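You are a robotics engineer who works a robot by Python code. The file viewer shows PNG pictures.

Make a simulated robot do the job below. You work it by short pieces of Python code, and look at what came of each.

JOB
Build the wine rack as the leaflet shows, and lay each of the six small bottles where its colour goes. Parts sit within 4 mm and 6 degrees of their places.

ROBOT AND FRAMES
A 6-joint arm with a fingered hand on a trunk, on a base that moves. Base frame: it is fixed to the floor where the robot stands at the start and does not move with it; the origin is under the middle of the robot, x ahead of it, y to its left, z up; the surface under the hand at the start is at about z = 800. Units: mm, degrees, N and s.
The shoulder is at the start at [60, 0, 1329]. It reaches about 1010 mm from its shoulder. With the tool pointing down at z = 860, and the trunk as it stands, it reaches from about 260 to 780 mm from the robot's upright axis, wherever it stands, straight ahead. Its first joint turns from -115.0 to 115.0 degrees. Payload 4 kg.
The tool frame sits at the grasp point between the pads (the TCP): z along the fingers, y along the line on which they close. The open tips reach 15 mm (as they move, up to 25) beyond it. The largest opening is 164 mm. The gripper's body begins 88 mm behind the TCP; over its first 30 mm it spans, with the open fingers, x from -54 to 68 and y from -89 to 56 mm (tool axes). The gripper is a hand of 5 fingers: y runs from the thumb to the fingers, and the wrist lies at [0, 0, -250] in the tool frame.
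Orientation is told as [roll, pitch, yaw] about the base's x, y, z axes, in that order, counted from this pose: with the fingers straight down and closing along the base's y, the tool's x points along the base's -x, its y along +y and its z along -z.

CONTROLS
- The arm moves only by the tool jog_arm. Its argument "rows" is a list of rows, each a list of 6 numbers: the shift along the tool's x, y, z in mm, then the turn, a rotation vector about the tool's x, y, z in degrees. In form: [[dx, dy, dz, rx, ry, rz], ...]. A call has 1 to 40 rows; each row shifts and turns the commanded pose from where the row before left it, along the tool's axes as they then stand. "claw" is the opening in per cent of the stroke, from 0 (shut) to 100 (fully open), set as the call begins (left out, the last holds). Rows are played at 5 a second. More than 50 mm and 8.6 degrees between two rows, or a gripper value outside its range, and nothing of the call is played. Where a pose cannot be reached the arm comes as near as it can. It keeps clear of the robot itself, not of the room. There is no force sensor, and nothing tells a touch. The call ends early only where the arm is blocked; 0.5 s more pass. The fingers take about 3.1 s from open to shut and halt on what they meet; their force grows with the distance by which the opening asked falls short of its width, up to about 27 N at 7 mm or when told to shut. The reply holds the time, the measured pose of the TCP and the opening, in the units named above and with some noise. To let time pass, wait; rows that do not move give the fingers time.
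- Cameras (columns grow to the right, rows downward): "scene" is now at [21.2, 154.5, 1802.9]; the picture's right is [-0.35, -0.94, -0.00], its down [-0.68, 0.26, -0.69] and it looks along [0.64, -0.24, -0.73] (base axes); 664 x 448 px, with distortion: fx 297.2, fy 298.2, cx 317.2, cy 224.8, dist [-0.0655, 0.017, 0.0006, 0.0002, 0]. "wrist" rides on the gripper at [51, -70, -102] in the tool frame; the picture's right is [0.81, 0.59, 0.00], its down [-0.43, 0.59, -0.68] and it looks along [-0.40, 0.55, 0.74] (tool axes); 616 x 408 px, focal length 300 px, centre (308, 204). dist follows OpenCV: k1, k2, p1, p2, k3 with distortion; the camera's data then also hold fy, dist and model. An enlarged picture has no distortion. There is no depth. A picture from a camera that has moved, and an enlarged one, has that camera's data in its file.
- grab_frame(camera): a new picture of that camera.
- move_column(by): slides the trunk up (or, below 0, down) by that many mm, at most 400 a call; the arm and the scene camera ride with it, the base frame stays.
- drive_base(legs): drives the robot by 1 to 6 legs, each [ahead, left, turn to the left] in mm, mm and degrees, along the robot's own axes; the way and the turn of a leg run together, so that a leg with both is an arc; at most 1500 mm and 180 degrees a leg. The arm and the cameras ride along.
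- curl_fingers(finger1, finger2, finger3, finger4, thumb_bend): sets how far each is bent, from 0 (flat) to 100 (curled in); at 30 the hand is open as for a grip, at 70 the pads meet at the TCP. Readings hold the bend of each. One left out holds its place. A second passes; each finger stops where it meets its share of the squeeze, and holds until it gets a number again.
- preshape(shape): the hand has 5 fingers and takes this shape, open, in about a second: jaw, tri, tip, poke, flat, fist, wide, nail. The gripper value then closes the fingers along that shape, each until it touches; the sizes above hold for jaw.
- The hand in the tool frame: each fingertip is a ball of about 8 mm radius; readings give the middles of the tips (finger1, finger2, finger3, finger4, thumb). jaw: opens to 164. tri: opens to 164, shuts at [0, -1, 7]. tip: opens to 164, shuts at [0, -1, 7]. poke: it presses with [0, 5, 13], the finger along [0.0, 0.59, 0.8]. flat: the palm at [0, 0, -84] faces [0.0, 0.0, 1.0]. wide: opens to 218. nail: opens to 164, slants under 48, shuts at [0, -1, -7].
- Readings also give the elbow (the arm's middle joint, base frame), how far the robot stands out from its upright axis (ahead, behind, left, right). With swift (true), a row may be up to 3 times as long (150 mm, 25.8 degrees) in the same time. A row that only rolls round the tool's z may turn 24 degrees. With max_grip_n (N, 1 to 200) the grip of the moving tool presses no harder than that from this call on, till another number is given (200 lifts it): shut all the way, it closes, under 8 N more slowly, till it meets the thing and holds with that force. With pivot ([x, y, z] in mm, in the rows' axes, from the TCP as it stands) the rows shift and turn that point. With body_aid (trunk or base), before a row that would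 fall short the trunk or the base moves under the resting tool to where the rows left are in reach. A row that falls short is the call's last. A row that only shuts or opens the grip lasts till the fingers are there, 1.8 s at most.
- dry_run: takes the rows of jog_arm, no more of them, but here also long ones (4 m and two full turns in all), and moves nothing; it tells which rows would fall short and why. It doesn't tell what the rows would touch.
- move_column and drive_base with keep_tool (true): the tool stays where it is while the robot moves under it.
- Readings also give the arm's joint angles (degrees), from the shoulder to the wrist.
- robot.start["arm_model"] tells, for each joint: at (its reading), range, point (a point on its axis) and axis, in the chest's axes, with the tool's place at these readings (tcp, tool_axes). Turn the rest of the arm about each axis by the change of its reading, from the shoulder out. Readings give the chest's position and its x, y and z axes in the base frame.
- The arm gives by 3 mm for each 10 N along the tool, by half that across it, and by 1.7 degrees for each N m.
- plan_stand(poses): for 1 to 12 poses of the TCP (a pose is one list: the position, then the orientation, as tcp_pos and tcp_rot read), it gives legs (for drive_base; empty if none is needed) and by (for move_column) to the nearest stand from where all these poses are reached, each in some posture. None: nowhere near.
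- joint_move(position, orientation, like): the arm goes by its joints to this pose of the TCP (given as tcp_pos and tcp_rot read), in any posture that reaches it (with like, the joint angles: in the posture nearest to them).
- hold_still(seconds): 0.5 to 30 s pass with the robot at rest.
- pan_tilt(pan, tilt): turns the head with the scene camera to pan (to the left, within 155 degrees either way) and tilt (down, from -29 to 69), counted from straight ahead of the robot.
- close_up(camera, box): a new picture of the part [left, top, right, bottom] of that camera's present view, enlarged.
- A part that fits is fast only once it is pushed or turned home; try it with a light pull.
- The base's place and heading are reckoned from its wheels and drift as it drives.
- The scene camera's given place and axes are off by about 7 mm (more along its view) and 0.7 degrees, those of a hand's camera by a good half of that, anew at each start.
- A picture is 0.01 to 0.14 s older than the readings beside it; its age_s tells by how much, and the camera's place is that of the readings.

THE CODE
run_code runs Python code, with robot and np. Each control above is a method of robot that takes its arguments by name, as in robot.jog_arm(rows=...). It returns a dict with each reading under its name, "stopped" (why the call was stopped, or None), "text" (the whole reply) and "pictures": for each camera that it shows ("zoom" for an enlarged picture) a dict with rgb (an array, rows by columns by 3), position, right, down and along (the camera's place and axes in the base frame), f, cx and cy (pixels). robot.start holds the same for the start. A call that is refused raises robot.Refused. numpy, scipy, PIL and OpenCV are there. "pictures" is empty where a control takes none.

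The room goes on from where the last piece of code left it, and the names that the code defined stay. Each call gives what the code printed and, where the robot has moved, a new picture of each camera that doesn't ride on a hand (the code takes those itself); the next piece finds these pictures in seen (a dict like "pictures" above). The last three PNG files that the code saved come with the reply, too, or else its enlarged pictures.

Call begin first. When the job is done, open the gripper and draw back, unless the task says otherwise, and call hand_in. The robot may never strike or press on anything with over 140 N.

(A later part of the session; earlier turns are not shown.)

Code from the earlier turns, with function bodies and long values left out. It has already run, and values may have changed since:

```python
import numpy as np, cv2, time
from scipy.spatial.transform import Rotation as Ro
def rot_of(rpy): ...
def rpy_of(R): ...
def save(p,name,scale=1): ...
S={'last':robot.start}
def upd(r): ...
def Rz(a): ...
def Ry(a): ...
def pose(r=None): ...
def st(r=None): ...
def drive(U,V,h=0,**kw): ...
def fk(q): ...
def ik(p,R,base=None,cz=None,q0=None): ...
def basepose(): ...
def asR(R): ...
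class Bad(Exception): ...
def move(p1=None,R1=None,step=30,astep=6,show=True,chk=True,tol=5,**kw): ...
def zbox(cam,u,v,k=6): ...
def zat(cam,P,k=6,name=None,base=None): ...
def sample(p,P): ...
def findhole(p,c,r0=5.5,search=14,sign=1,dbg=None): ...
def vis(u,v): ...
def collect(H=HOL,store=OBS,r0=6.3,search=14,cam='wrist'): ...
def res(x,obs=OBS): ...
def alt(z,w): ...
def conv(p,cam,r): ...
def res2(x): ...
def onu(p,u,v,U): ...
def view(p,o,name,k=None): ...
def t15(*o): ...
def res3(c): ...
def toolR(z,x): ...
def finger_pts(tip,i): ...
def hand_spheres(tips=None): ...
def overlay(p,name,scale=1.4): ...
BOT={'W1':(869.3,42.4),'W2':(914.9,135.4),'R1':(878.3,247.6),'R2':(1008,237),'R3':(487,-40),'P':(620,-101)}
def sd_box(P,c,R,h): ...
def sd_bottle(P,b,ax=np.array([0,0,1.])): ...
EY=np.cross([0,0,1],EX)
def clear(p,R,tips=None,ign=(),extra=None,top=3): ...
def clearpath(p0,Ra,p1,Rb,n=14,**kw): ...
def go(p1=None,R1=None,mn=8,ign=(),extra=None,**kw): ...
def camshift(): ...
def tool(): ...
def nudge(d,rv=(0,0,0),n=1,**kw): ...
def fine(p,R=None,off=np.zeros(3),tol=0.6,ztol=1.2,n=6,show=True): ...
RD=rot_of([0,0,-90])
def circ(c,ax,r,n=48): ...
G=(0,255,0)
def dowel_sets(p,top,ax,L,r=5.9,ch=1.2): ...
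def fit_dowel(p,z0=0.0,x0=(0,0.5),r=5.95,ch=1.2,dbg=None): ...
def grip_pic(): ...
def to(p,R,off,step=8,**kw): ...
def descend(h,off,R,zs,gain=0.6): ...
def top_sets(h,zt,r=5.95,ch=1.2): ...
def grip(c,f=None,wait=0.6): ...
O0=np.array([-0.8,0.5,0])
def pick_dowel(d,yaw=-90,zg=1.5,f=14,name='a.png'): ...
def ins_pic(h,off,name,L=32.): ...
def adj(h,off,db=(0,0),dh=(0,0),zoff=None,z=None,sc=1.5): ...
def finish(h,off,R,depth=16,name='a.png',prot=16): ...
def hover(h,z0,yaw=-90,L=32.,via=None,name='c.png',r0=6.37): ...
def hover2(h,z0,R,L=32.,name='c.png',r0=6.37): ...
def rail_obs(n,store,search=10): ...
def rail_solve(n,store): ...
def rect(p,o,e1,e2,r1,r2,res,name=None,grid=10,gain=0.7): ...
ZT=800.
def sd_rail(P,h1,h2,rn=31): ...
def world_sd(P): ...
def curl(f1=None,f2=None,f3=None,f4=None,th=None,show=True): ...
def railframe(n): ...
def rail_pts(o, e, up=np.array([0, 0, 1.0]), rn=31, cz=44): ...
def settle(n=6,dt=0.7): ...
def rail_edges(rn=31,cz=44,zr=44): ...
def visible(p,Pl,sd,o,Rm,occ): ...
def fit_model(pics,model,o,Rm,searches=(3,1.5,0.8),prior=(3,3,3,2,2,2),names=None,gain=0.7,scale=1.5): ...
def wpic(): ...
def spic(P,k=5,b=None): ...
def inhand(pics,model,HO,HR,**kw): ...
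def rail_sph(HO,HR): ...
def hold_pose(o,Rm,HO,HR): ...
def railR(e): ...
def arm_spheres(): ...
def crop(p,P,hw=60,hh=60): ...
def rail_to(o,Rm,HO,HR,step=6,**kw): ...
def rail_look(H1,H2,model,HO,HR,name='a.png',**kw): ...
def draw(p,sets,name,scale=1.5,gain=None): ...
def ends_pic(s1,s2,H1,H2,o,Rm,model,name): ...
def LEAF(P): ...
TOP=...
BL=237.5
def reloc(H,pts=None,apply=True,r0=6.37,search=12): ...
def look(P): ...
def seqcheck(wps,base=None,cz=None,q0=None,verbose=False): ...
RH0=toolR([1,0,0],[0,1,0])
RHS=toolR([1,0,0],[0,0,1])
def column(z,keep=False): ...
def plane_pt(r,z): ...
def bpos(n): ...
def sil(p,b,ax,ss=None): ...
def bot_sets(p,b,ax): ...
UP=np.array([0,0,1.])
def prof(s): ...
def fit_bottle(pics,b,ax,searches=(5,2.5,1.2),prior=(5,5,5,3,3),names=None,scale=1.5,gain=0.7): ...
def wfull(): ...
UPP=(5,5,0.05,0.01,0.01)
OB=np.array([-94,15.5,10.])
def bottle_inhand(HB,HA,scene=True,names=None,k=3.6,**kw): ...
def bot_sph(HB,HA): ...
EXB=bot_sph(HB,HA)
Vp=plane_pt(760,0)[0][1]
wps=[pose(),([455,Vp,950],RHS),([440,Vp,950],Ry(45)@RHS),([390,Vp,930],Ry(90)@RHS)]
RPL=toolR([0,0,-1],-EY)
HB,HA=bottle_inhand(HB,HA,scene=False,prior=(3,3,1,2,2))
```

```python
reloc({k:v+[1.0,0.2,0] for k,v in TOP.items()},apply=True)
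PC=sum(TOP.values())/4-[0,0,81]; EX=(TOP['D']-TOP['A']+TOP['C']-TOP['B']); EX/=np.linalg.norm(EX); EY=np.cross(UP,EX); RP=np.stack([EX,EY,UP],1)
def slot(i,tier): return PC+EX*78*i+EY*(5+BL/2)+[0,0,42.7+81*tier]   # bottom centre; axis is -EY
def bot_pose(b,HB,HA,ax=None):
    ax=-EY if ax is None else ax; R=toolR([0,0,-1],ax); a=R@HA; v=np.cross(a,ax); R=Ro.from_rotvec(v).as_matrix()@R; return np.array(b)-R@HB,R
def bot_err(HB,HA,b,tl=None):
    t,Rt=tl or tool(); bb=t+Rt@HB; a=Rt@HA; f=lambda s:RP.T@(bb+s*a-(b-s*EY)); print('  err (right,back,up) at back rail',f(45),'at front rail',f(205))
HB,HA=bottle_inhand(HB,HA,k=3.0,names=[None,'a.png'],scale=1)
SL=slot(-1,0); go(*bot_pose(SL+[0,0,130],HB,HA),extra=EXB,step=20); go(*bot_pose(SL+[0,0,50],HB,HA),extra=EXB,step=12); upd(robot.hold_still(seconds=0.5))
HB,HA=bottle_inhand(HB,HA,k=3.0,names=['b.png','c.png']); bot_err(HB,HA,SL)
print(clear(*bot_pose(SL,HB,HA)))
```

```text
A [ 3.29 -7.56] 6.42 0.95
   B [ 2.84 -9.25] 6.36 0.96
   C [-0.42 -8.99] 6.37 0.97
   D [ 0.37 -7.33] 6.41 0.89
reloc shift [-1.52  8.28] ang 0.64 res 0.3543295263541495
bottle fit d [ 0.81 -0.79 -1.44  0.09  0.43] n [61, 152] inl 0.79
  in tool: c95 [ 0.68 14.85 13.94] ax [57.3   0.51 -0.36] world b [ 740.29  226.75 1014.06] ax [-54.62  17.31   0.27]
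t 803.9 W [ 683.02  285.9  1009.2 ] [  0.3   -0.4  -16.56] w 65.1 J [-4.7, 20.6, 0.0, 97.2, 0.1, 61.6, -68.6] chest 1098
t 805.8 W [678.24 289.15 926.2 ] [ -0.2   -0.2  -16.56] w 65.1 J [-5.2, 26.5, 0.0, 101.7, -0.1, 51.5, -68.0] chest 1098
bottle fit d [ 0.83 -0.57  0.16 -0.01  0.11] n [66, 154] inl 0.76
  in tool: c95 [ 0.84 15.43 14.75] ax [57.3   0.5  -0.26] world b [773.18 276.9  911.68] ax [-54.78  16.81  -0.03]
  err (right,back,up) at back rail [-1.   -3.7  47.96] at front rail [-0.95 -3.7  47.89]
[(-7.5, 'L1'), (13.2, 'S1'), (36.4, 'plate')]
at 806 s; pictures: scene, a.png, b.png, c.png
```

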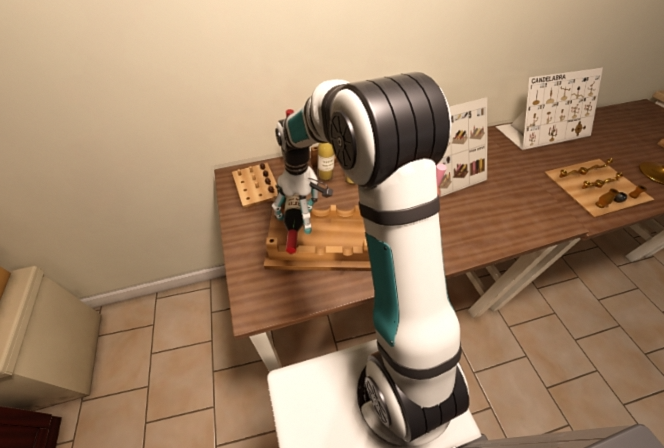

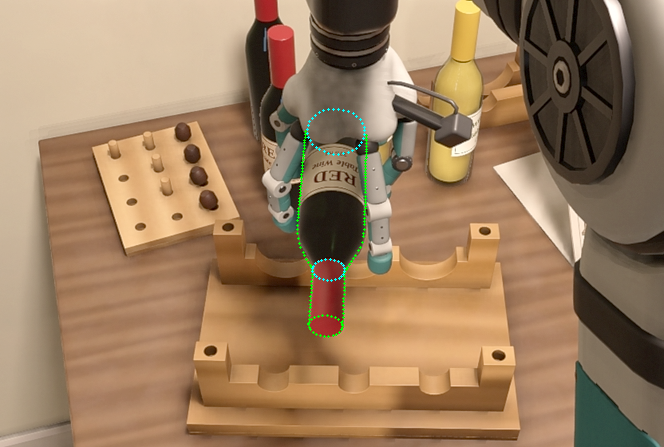

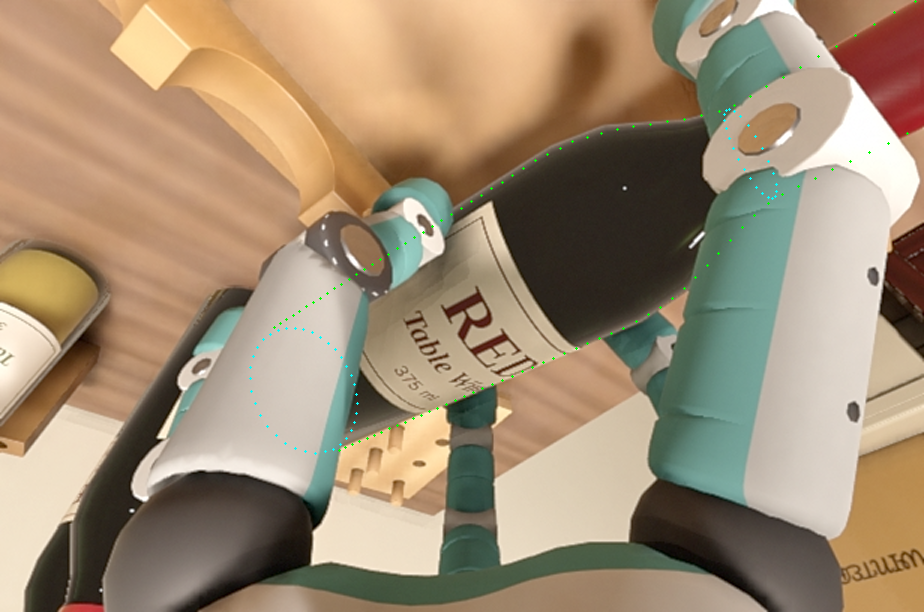

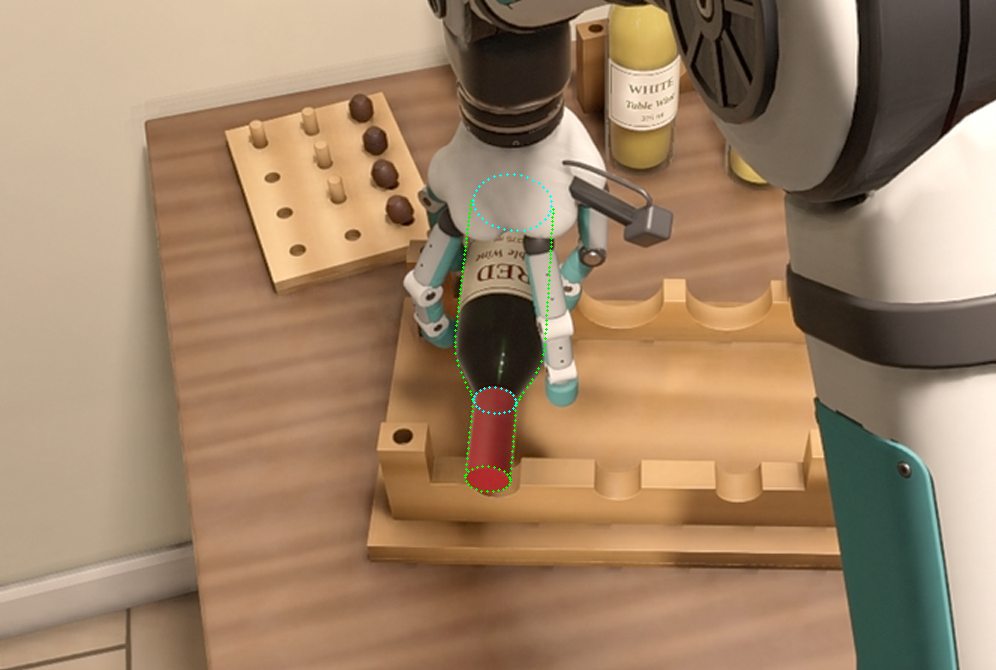

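```python
def bot_pose(b,HB,HA,phi=0,ax=None):
    ax=-EY if ax is None else ax; R=toolR([0,0,-1],ax); a=R@HA; v=np.cross(a,ax); R=Ro.from_rotvec(EY*phi,degrees=True).as_matrix()@Ro.from_rotvec(v).as_matrix()@R; return np.array(b)-R@HB,R
def per_finger(p,R,tips,ign=('table',)):
    out=[]
    for i,t in enumerate(tips):
        sp=finger_pts(t,i); C=np.array([s[0] for s in sp]); r=np.array([s[1] for s in sp]); o={n:(d-r).min() for n,d in world_sd(p+C@R.T).items() if n not in ign}; n=min(o,key=o.get); out.append('%s %.1f'%(n,o[n]))
    return out
tp=S['last']['fingertips']; tp2=[tp[0],tp[1],tp[2],[-113,-36,-11],tp[4]]
for i in (-1,0,1):
    LAID={} if i==-1 else {'n':(slot(i-1,0),-EY)}
    for phi in (0,15,25,35):
        p,R=bot_pose(slot(i,0),HB,HA,phi); print(i,phi,(-R[:,2])@EX>0,per_finger(p,R,tp),per_finger(p,R,tp2)[3],clear(p,R,tp2,top=3),round(ik(p,R)[1]))
LAID={}
```

```text
-1 0 True ['S1 13.2', 'plate 42.1', 'L1 -7.5', 'L1 7.6', 'L1 31.5'] L1 46.2 [(-7.5, 'L1'), (13.2, 'S1'), (36.4, 'plate')] 35
-1 15 True ['S1 12.2', 'plate 50.0', 'L1 4.6', 'L1 5.8', 'plate 26.9'] L1 36.9 [(4.6, 'L1'), (12.2, 'S1'), (26.9, 'plate')] 40
-1 25 True ['S1 12.2', 'S1 54.2', 'L1 9.3', 'L1 5.0', 'plate 20.8'] L1 29.8 [(9.3, 'L1'), (12.2, 'S1'), (20.8, 'plate')] 39
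-1 35 True ['S1 12.2', 'S1 57.6', 'L1 13.0', 'L1 4.3', 'plate 15.2'] L1 22.0 [(12.2, 'S1'), (13.0, 'L1'), (15.2, 'plate')] 35
0 0 True ['S1 13.3', 'laidn 9.3', 'L1 0.3', 'L1 7.6', 'L1 31.5'] L1 46.2 [(0.3, 'L1'), (8.8, 'laidn'), (13.3, 'S1')] 37
0 15 True ['S1 12.2', 'laidn 14.5', 'L1 7.0', 'L1 5.8', 'plate 26.9'] L1 36.9 [(7.0, 'L1'), (12.2, 'S1'), (14.0, 'laidn')] 38
0 25 True ['S1 12.2', 'laidn 18.9', 'L1 11.4', 'L1 5.0', 'plate 20.8'] L1 29.8 [(11.4, 'L1'), (12.2, 'S1'), (18.4, 'laidn')] 36
0 35 True ['S1 12.2', 'laidn 24.0', 'L1 15.4', 'L1 4.3', 'plate 15.2'] L1 22.0 [(12.2, 'S1'), (15.2, 'plate'), (15.4, 'L1')] 31
1 0 True ['S1 12.2', 'laidn 9.3', 'L1 0.4', 'L1 3.8', 'L1 28.9'] L1 20.4 [(0.4, 'L1'), (8.8, 'laidn'), (12.2, 'S1')] 38
1 15 True ['S1 12.2', 'laidn 14.5', 'L1 7.0', 'L1 2.4', 'plate 26.9'] L1 10.5 [(7.0, 'L1'), (12.2, 'S1'), (14.0, 'laidn')] 37
1 25 True ['S1 12.2', 'laidn 18.9', 'L1 11.4', 'L1 -1.4', 'plate 20.8'] L1 3.1 [(3.1, 'L1'), (12.2, 'S1'), (18.4, 'laidn')] 33
1 35 True ['S1 12.2', 'laidn 24.0', 'L1 15.4', 'L1 -8.5', 'plate 15.2'] L1 -4.9 [(-4.9, 'L1'), (12.2, 'S1'), (15.2, 'plate')] 26
at 806 s; pictures: none, as the robot has not moved
```

```python
PHI=22
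p,R=bot_pose(SL+[0,0,50],HB,HA,PHI); go(p,R,astep=4,step=8)
HB,HA=bottle_inhand(HB,HA,k=3.0)
p,R=bot_pose(SL,HB,HA,PHI); C95=HB+95*HA; tgt=SL-95*EY
to(tgt+[0,0,28],R,C95,tol=1,n=2); to(tgt+[0,0,10],R,C95,step=5,tol=0.8,n=3)
HB,HA=bottle_inhand(HB,HA,k=3.0,names=['b.png','c.png']); bot_err(HB,HA,SL)
```

```text
t 807.9 W [681.98 282.29 923.1 ] [ 21.7   -0.2  -16.56] w 65.1 J [5.2, 25.2, 0.0, 107.3, 29.9, 46.6, -99.2] chest 1098
bottle fit d [ 0.19  2.08  1.63  0.59 -0.08] n [67, 170] inl 0.73
  in tool: c95 [ 2.49 13.44 14.19] ax [57.29  1.09 -0.13] world b [774.77 271.98 914.36] ax [-54.65  17.22   0.26]
fine 1 at [685.76 303.41 892.58] err [0.15 0.67 0.88] rot [ 22.17  -0.63 -16.2 ]
fine 1 at [684.86 302.67 873.37] err [-0.75 -0.08 -0.33] rot [ 21.91  -0.5  -16.03]
bottle fit d [-0.14  0.84 -1.05  0.04 -0.03] n [63, 160] inl 0.71
  in tool: c95 [ 1.46 12.68 13.77] ax [57.29  1.13 -0.14] world b [776.45 273.73 873.4 ] ax [-54.79  16.78   0.05]
  err (right,back,up) at back rail [1.1  0.36 9.74] at front rail [1.22 0.36 9.89]
at 811 s; pictures: scene, b.png, c.png
```

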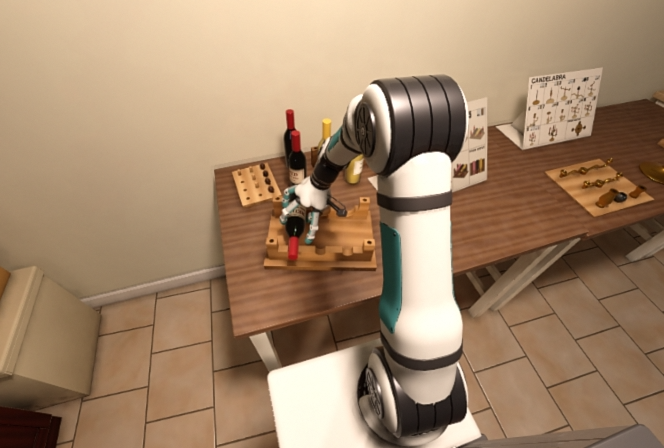

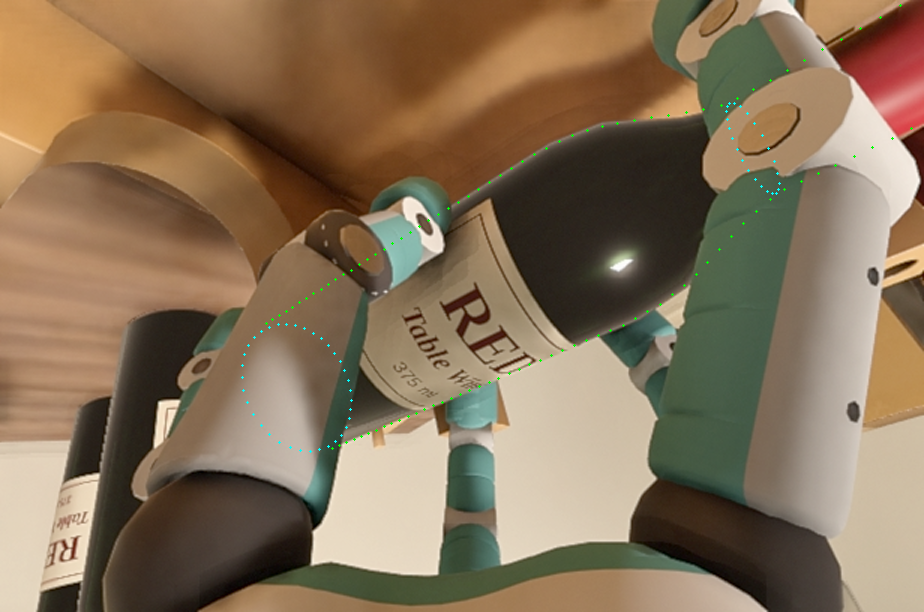

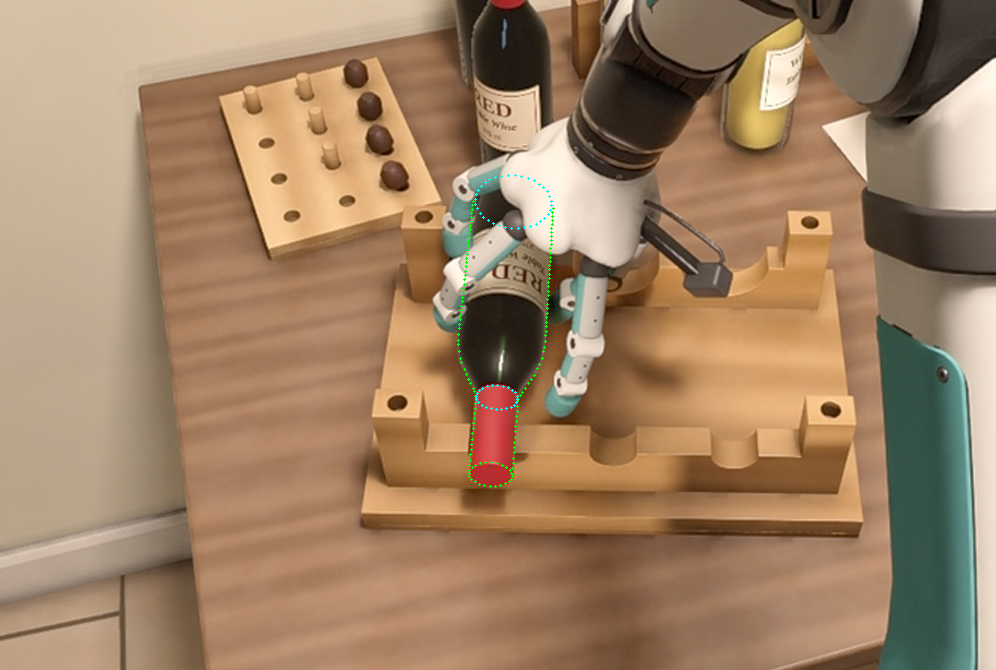

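```python
C95=HB+95*HA+np.array([0,0.4,0.2])
descend(tgt,C95,None,[6,2.5,0,-1.2],0.5)
HB2,HA2=bottle_inhand(HB,HA,k=3.0); bot_err(HB2,HA2,SL)
curl(None,41.5,41.5,None,58,show=False); settle()
LAID['R3']=(SL,-EY); p,R=pose(); print(per_finger(p,R,S['last']['fingertips']))
z=spic(SL-120*EY,3.0); save(z,'a.png')
```

```text
dz 6 bottom-hole [ 0.97 -0.68  6.25] w 65.1
  dz 2.5 bottom-hole [0.31 0.29 3.29] w 65.1
  dz 0 bottom-hole [-0.64 -0.5   1.53] w 65.1
  dz -1.2 bottom-hole [-0.18 -0.49  0.69] w 65.1
bottle fit d [-0.74 -0.32  0.32  0.36  0.6 ] n [59, 162] inl 0.69
  in tool: c95 [ 1.76 13.25 13.19] ax [57.28  1.26  0.54] world b [775.7  273.69 866.27] ax [-54.65  17.21  -0.66]
  err (right,back,up) at back rail [ 1.01 -0.34  2.05] at front rail [-0.11 -0.33  0.2 ]
bend [33.0, 41.0, 43.0, 35.0, 56.0] [[79.0, -26.1, 6.4], [36.2, 56.2, 8.5], [-30.4, 54.0, 8.5], [-75.5, -25.0, 7.3], [0.2, -43.8, 9.2]]
['S1 12.2', 'laidR3 2.8', 'laidR3 -0.3', 'laidR3 -0.4', 'plate 14.4']
at 819 s; pictures: scene, a.png
```

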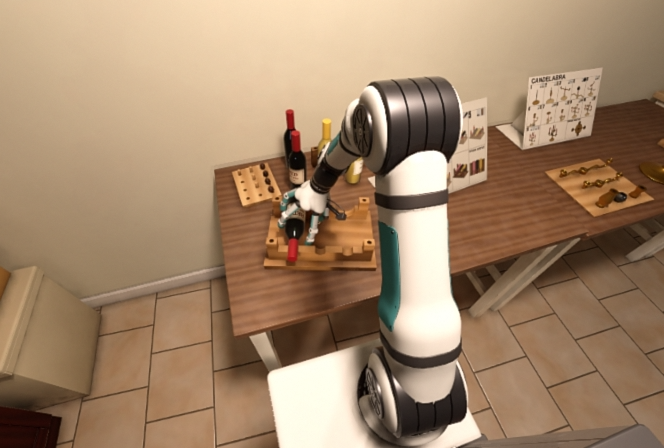

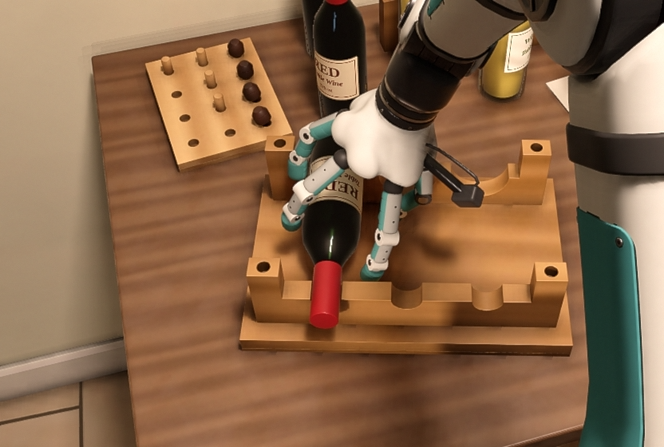

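```python
p,R=pose(); nudge(-R[:,2]*16,n=8); print(S['last']['fingertips']); nudge(-R[:,2]*50,n=6); nudge([0,0,60],n=3)
def laid_check(n,i,tier,names=None):
    upd(robot.hold_still(seconds=0.5)); b0=slot(i,tier); z=spic(b0-120*EY,3.2); w=wfull()
    b,a=fit_bottle([z,w],b0,-EY,prior=(1,0.5,8,1,1),names=names,scale=1.2); print(n,'bottom err (right,back,up)',RP.T@(b-b0),'neck',RP.T@(b+BL*a-(b0-BL*EY))); return b,a
go([640,200,1020],RPL)
laid_check('R3',-1,0,['a.png','b.png']); reloc({k:v+[1.0,0.2,0] for k,v in TOP.items()},apply=False)
```

```text
[[79.0, -26.1, 6.4], [39.3, 53.6, 6.9], [-38.2, 54.0, 7.2], [-75.5, -25.0, 7.3], [-0.4, -35.2, 6.7]]
t 825.7 W [ 641.3   200.88 1021.3 ] [ -0.1   -0.1  -16.96] w 65.1 J [4.7, 13.8, 0.0, 104.6, -0.1, 61.4, -77.5] chest 1097
bottle fit d [-1.08 -0.66 -1.59  0.19  0.9 ] n [243, 137] inl 0.53
R3 bottom err (right,back,up) [-0.29  1.58  2.59] neck [-1.16  1.61 -1.13]
   A [-0.09  0.37] 6.42 0.93
   B [0.21 1.45] 6.37 0.95
   C [-0.84  1.16] 6.37 0.97
   D [-0.14 -0.36] 6.41 0.92
at 827 s; pictures: scene, a.png, b.png
```

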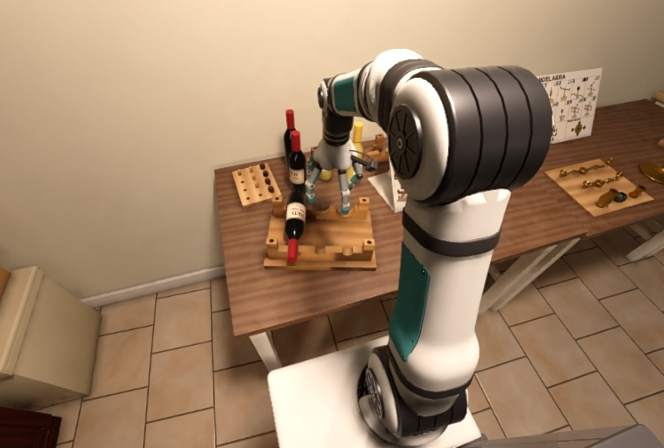

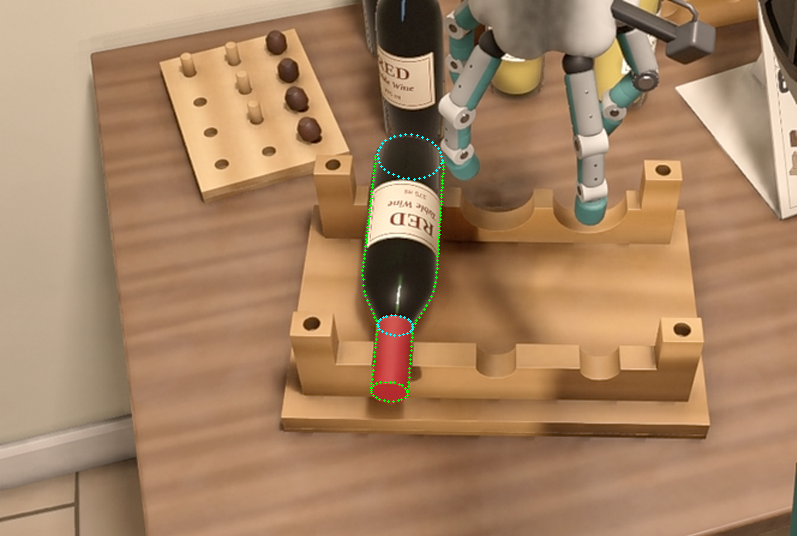

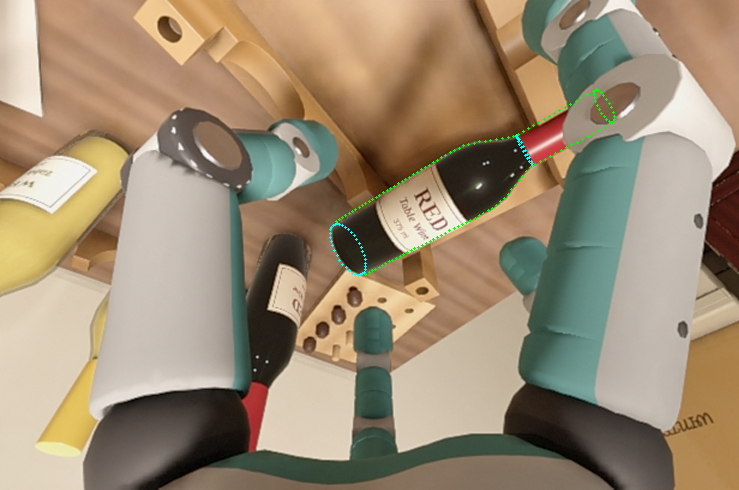

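```python
TOPs={k:v+[1.0,0.2,0] for k,v in TOP.items()}
go([620,230,1030],RD,show=False); column(1329); upd(robot.preshape(shape='jaw')); grip(42,200,0.5)
drive(200,230,0); st(); go([640,330,1200],RD)
look([635,237,900]); reloc(TOPs)
def neck_find(n,R=None):
    top=np.array([BOT[n][0],BOT[n][1],ZT+BL]); R=RD if R is None else R
    go(top+[0,0,110],R,show=False); go(top+[0,0,45],R,show=False); upd(robot.hold_still(seconds=0.5))
    z=zat('wrist',top,3); best=max([findhole(z,top,13.4,10,sign=s) for s in (1,-1)],key=lambda h:h['q']); print(n,'top',best['c'],best['r'],best['q'])
    draw(z,[(circ(best['c'],UP,13.4),G)],'a.png',scale=1); return best['c'],best['q']
c,q=neck_find('R1')
```

```text
base [201.88 230.12   0.15]
t 839.4 W [ 737.02  220.08 1262.7 ] [ -0.1   -0.1  -90.06] w 68.0 J [1.3, 10.0, 0.0, 108.0, -0.2, 62.0, -1.1] chest 1329
t 841.2 W [ 638.27  331.3  1199.1 ] [  0.    -0.1  -90.06] w 68.0 J [-15.0, 2.5, 0.0, 127.2, -0.2, 50.2, 15.3] chest 1328
   A [-0.47  0.66] 6.46 0.98
   B [-0.41  1.88] 6.41 0.92
   C [-1.3   1.97] 6.41 0.98
   D [-0.61  0.29] 6.44 0.95
reloc shift [ 0.7 -1.2] ang -0.05 res 0.8123735493515198
R1 top [ 879.32  245.74 1037.5 ] 13.674182553209777 0.6833333333333333
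at 847 s; pictures: scene, a.png
```

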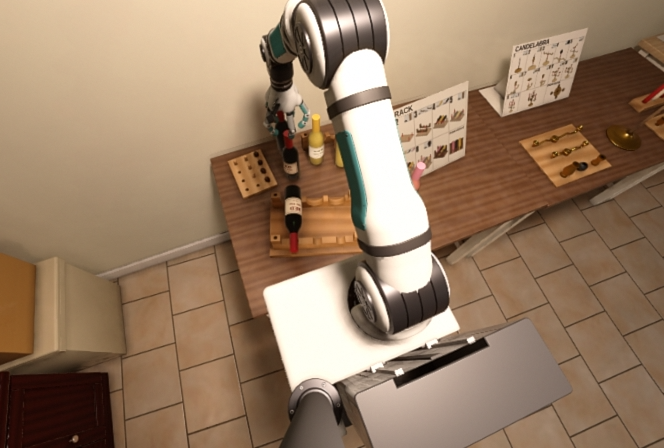

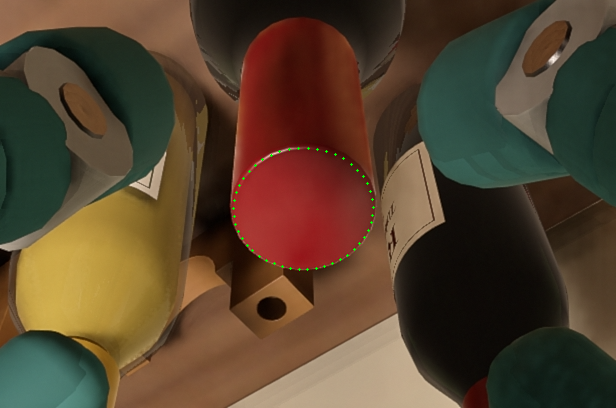

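```python
def neck_lift(n,c,R=None,lift=135):
    R=RD if R is None else R; c=np.array(c)
    to(c+[0,0,5],R,O0,tol=1,n=2,show=False); to(c-[0,0,24],R,O0,tol=0.8,n=3)
    r=grip(0,200,0.8); print(r['grip_width'],r['fingertips']); t,Rt=tool(); HB=Rt.T@(np.array([c[0],c[1],ZT])-t); HA=Rt.T@UP
    BOT.pop(n); nudge([0,0,14],n=7); nudge([0,0,lift-14],n=8); st(); return HB,HA
HB,HA=neck_lift('R1',c); upd(robot.hold_still(seconds=0.5))
HB,HA=bottle_inhand(HB,HA,names=['a.png','b.png'],scale=1)
```

```text
fine 0 at [ 878.91  245.74 1013.89] err [-0.41  0.01  0.39] rot [ -0.03  -0.07 -90.08]
23.0 [[16.0, -6.6, 5.1], [10.6, 15.2, 5.8], [-12.1, 16.4, 5.9], [-18.0, -5.7, 5.7], [0.2, -17.7, 6.2]]
t 857.7 W [ 881.34  246.45 1148.2 ] [ -0.1   -0.1  -90.11] w 23.6 J [-1.5, 38.9, 0.0, 82.5, -0.1, 58.5, 1.7] chest 1328
bottle fit d [ 2.25 -0.28  4.46  0.25 -0.65] n [200, 165] inl 0.75
  in tool: c95 [ -0.42  -1.41 114.16] ax [  0.14   0.64 -57.3 ] world b [878.06 246.37 939.08] ax [ 0.75  0.24 57.29]
at 858 s; pictures: scene, a.png, b.png
```

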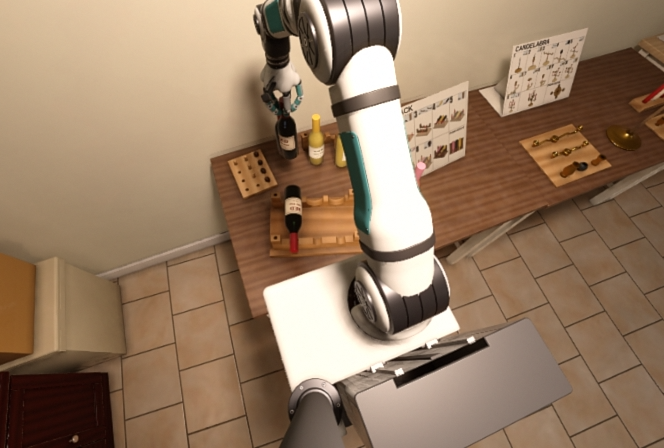

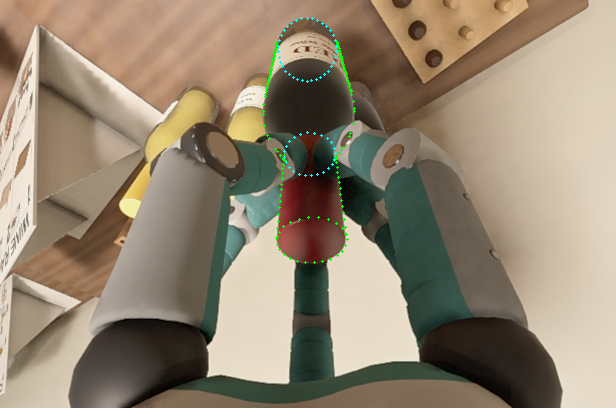

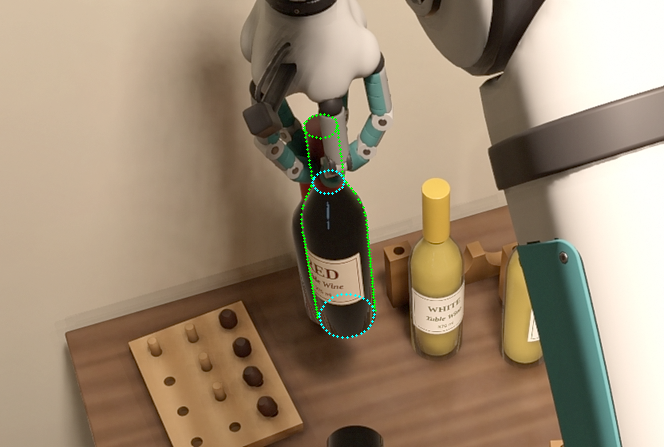

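```python
def neck_put(n,xy,HB,HA,via,R=None):
    EXB=bot_sph(HB,HA); z=pose()[0][2]
    for v in via: go([v[0],v[1],z],R,extra=EXB,step=20,mn=15,show=False)
    R=pose()[1] if R is None else asR(R)
    go([xy[0],xy[1],z],R,extra=EXB,step=20,mn=15,show=False); go([xy[0],xy[1],ZT+HB[2]+25],R,extra=EXB,step=12,show=False); upd(robot.hold_still(seconds=0.5))
    HB,HA=bottle_inhand(HB,HA,scene=False,prior=(1,1,3,1,1))
    a=R@HA; R=Ro.from_rotvec(np.cross(a,UP)*0.7).as_matrix()@R; g=np.array([xy[0],xy[1],ZT])
    to(g+[0,0,10],R,HB,step=5,tol=1.5,n=1,show=False); descend(g,HB,None,[6,3,0.5,-1.5],0.0)
    t,Rt=tool(); b=t+Rt@HB; grip(42,None,0.8); nudge([0,0,60],n=5); BOT[n]=(b[0],b[1])
    top=np.array([b[0],b[1],ZT+BL]); z=zat('wrist',top,3); best=max([findhole(z,top,13.4,10,sign=s) for s in (1,-1)],key=lambda h:h['q']); print(n,'top',best['c'],best['r'],best['q'])
    if best['q']>0.5: BOT[n]=tuple(best['c'][:2])
    draw(z,[(circ(best['c'],UP,13.4),G)],'a.png',scale=1); nudge([0,0,70],n=3)
print(seqcheck([pose(),([620,170,1148],RD),([500,-30,1148],RD),([490,-230,1148],RD),([490,-230,1010],RD)],q0=np.array(S['last']['joint angles']),verbose=True))
neck_put('R1',(490,-235),HB,HA,[(620,170),(500,-30)],RD)
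```

```text
[ 10.   5.   0. 134.   0.  41. -10.] 12.7
    [ 48.   3.   0. 136.   0.  41. -48.] 8.5
    [ 64.  25.   0. 106.   0.  49. -64.] 13.1
    [ 64.  40.   0. 106.   0.  34. -64.] 33.3
[12.7, 8.5, 13.1, 33.3]
bottle fit d [-0.49  0.33  0.07 -0.01  0.35] n [192] inl 0.89
  in tool: c95 [ -0.76  -0.93 114.1 ] ax [  0.13   0.29 -57.3 ] world b [ 489.69 -234.18  824.74] ax [ 0.    0.33 57.3 ]
  dz 6 bottom-hole [ 0.42 -1.1   6.73] w 23.1
  dz 3 bottom-hole [ 1.14 -1.46  4.1 ] w 23.1
  dz 0.5 bottom-hole [ 0.98 -1.24  3.8 ] w 23.1
  dz -1.5 bottom-hole [ 0.73 -1.62  2.85] w 23.1
R1 top [ 493.43 -237.17 1037.5 ] 13.266638819687216 0.675
at 881 s; pictures: scene, a.png
```

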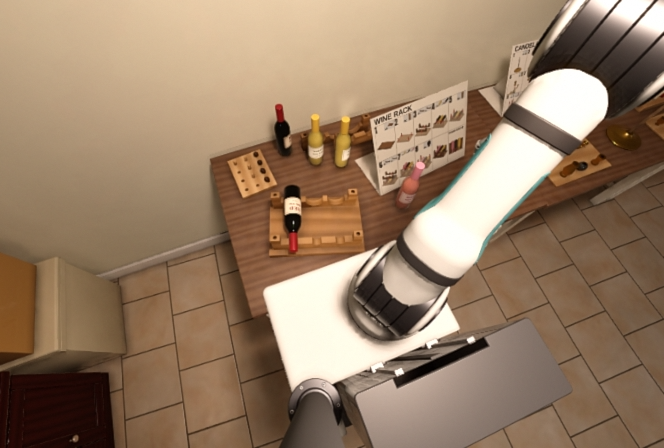

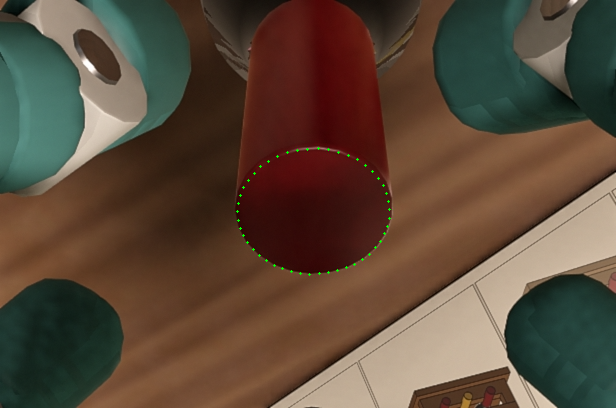

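```python
def neck_put(n,xy,HB,HA,via,R=None):
    EXB=bot_sph(HB,HA); z=pose()[0][2]
    for v in via: go([v[0],v[1],z],R,extra=EXB,step=20,mn=15,show=False)
    R=pose()[1] if R is None else asR(R)
    go([xy[0],xy[1],z],R,extra=EXB,step=20,mn=15,show=False); go([xy[0],xy[1],ZT+HB[2]+25],R,extra=EXB,step=12,show=False); upd(robot.hold_still(seconds=0.5))
    HB2,HA=bottle_inhand(HB,HA,scene=False,prior=(1,1,3,1,1)); HB=np.array([HB2[0],HB2[1],HB[2]])
    a=R@HA; R=Ro.from_rotvec(np.cross(a,UP)*0.7).as_matrix()@R; g=np.array([xy[0],xy[1],ZT])
    to(g+[0,0,10],R,HB,step=5,tol=1.5,n=1,show=False); descend(g,HB,None,[5,1.5,-1.5],0.0)
    t,Rt=tool(); b=t+Rt@HB; grip(42,None,0.8); nudge([0,0,70],n=5); BOT[n]=(b[0],b[1])
    top=np.array([b[0],b[1],ZT+BL]); z=zat('wrist',top,3); best=max([findhole(z,top,13.4,10,sign=s) for s in (1,-1)],key=lambda h:h['q']); print(n,'top',best['c'],best['r'],best['q'])
    if best['q']>0.5: BOT[n]=tuple(best['c'][:2])
    draw(z,[(circ(best['c'],UP,13.4),G)],'b.png',scale=1); nudge([0,0,70],n=3)
go([520,-30,1150],RD,show=False); go([700,150,1150],RD,show=False)
c,q=neck_find('W2')
if q<0.5: raise Bad('not found')
HB,HA=neck_lift('W2',c)
neck_put('W2',(480,-45),HB,HA,[(800,170),(620,170),(500,10)],RD)
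```

```text
W2 top [ 915.18  133.2  1037.5 ] 13.410245639912413 0.5666666666666667
fine 3 at [ 915.06  134.36 1012.38] err [-0.12  1.15 -1.12] rot [ -0.12  -0.21 -89.79]
24.8 [[17.7, -5.8, 6.7], [10.4, 15.2, 6.2], [-10.3, 15.1, 6.5], [-16.9, -6.1, 5.6], [0.0, -18.9, 5.7]]
t 902.5 W [ 915.43  136.37 1149.5 ] [ -0.1   -0.1  -89.71] w 25.3 J [8.2, 45.7, 0.0, 70.9, -0.2, 63.3, -8.3] chest 1329
bottle fit d [-0.97 -0.66  3.17  0.5   1.02] n [205] inl 0.82
  in tool: c95 [ -0.03   1.68 114.78] ax [  0.34  -1.18 -57.29] world b [483.72 -46.71 831.21] ax [-1.21  0.36 57.29]
  dz 5 bottom-hole [-1.01  0.05  4.26] w 23.8
  dz 1.5 bottom-hole [-0.99  0.98  2.78] w 23.8
  dz -1.5 bottom-hole [-2.37  1.15  0.31] w 23.8
W2 top [ 487.44  -44.5  1037.5 ] 13.130560687078527 0.39166666666666666
at 925 s; pictures: scene, a.png, b.png
```

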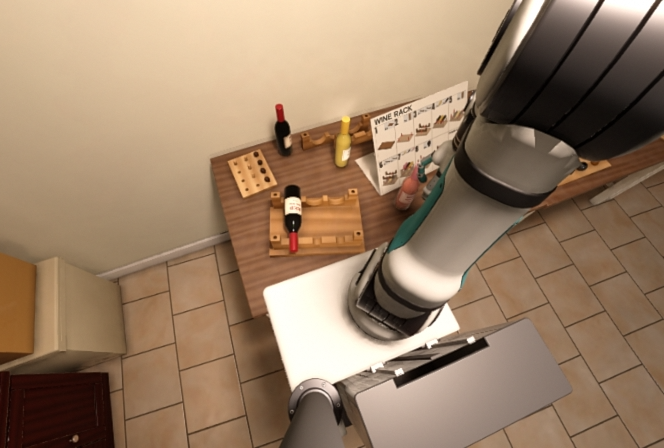

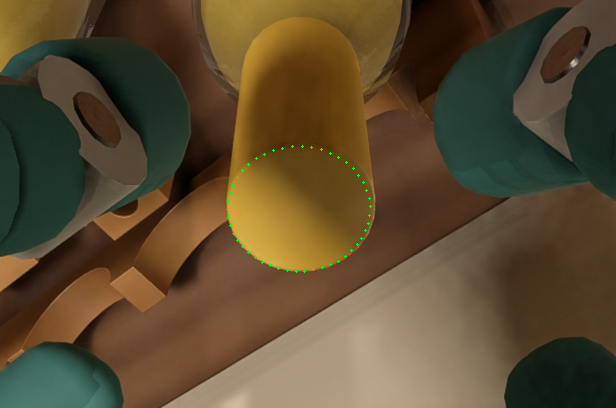

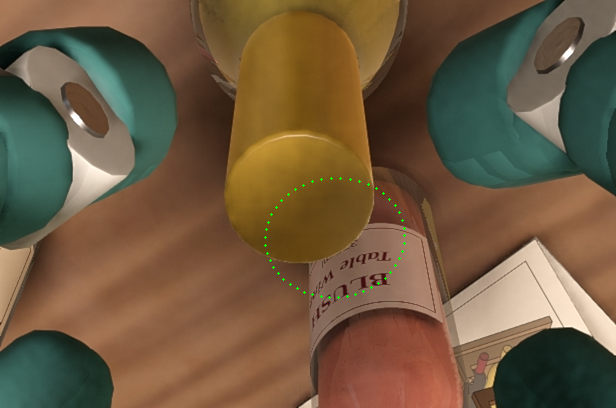

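```python
def side_setup(n):
    b=basepose(); p,Rb=plane_pt(560,max(pose()[0][2],1130)); 
    if np.linalg.norm(pose()[0]-p)>30 or np.abs(pose()[1]-Rb@RD).max()>0.1: go(p,Rb@RD,show=False)
    U=BOT[n][0]-810; V=BOT[n][1]+17
    upd(robot.drive_base(legs=[[float(U-b[0]),0,0]])); drive(U,V,0)
    p,Rb=plane_pt(560,S['last']['chest position'][2]-100); go(p,Rb@RD,show=False); column(1100)
    p,Rb=plane_pt(570,1000); go(p,Rb@RD,show=False); column(1000,True); fine(p,Rb@RD,tol=1,ztol=4,n=2,show=False)
    upd(robot.preshape(shape='jaw')); grip(100,200,0.5)
    p,Rb=plane_pt(700,1000); go(p,Rb@RH0,show=False); go(p,RHS,astep=8,show=False)
    curl(30,30,30,35,50,show=False); settle(8)
    bp=bpos(n); go(bp-RHS@OB+[-85,0,4],RHS,show=False); look(bp+[0,0,100]); upd(robot.hold_still(seconds=0.5))
    w=wfull(); z=spic(bp+[0,0,125],3.2)
    b,a=fit_bottle([w,z],bp,UP,searches=(12,6,2.5,1.2),prior=(12,12,0.05,0.01,0.01),names=['a.png','b.png'],scale=1.2); print(b); return b
OB=np.array([-95,15.5,10.])
go([560,50,1160],show=False)
b=side_setup('W2')
```

```text
base [-332.03  -31.72    0.15]
bend [30.0, 30.0, 30.0, 35.0, 50.0] [[86.3, -28.7, 7.2], [52.9, 73.0, 6.7], [-52.7, 73.7, 6.6], [-76.4, -24.6, 6.7], [0.4, -45.5, 5.3]]
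bottle fit d [-2.16  1.02  1.22 -0.01  0.  ] n [112, 214] inl 0.67
[479.79 -44.88 801.22]
at 959 s; pictures: scene, a.png, b.png
```

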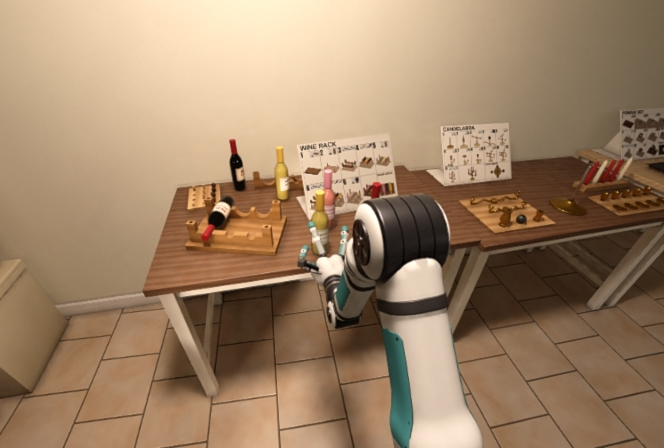

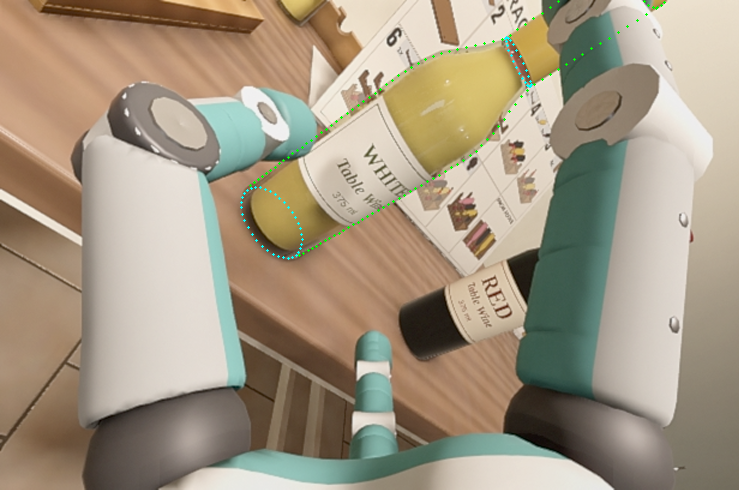

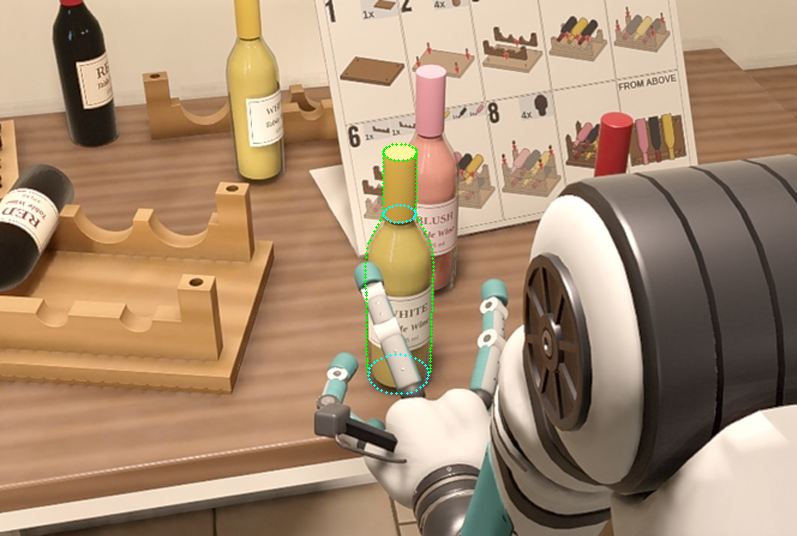

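```python
def side_grasp(n,b):
    BOT[n]=(b[0],b[1]); bp=bpos(n); O2=OB+[0,5,0]
    to(bp+[-65,0,2],RHS,O2,tol=1,n=2,show=False); to(bp+[-32,0,1],RHS,O2,tol=1,n=1,show=False); to(bp+[0,0,0.5],RHS,O2,tol=1,n=1,show=False); fine(bp,RHS,OB,tol=0.8,n=3)
    curl(33,39,39,35,60,show=False); settle()
    w=wfull(); z=spic(bp+[0,0,125],3.6); b,a=fit_bottle([w,z],bp,UP,prior=UPP); t,Rt=w['tool']; o=Rt.T@(b-t); print('in tool',o)
    if np.abs(o-OB)[1:].max()>3.5: raise Bad('bottle not where expected')
    curl(None,52,52,None,74,show=False); settle(); BOT.pop(n)
    nudge([0,0,12],n=6); nudge([0,0,13],n=3); upd(robot.hold_still(seconds=0.5))
    return bottle_inhand(OB+[1,-1.5,0],np.array([1.,0,0]),names=['a.png'],scale=1)
def side_turn(HB,HA,tier=0,U=90):
    EXB=bot_sph(HB,HA); b=basepose(); P=lambda r,z: plane_pt(r,z)[0]; Rb=Rz(b[2]); Rs=Rb@RHS
    go(P(785,950),Rs,extra=EXB,step=10,show=False); fine(P(785,950),Rs,tol=0.8,ztol=3,n=2,show=False)
    go(P(770,950),Rb@Ry(45)@RHS,extra=EXB,astep=3,show=False); go(P(720,930),Rb@Ry(90)@RHS,extra=EXB,astep=3,show=False)
    go(P(565,930),None,extra=EXB,step=20,show=False); column(1100+80*tier); z=pose()[0][2]
    go(P(560,z),rot_of([0,0,-90]),extra=EXB,astep=5,show=False); go(P(560,z),RPL,extra=EXB,astep=5,show=False)
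    drive(b[0],237,0); drive(U,237,0); st(); look([635,237,900+80*tier])
HB,HA=side_grasp('W2',b)
```

```text
fine 3 at [479.18 -45.18 800.05] err [-0.61 -0.3   0.05] rot [  62.61   89.9  -117.64]
bend [33.0, 39.0, 39.0, 35.0, 60.0] [[79.6, -26.7, 6.9], [42.0, 57.9, 6.2], [-43.3, 57.2, 7.3], [-76.4, -24.6, 6.7], [0.1, -28.4, 6.1]]
bottle fit d [ 2.63 -0.47  2.64  0.   -0.  ] n [79, 172] inl 0.82
in tool [-92.3   14.59   7.92]
bend [33.0, 43.0, 43.0, 35.0, 70.0] [[79.6, -26.7, 6.9], [34.5, 52.8, 7.1], [-35.5, 53.2, 8.0], [-76.4, -24.6, 6.7], [-0.2, -16.5, 9.1]]
bottle fit d [ 4.95 -0.25  2.32 -2.84 -0.4 ] n [45, 156] inl 0.66
  in tool: c95 [ 3.32 13.71  5.06] ax [57.23  2.84  0.38] world b [474.24 -38.23 827.19] ax [ 0.3  -3.   57.22]
at 973 s; pictures: scene, a.png
```

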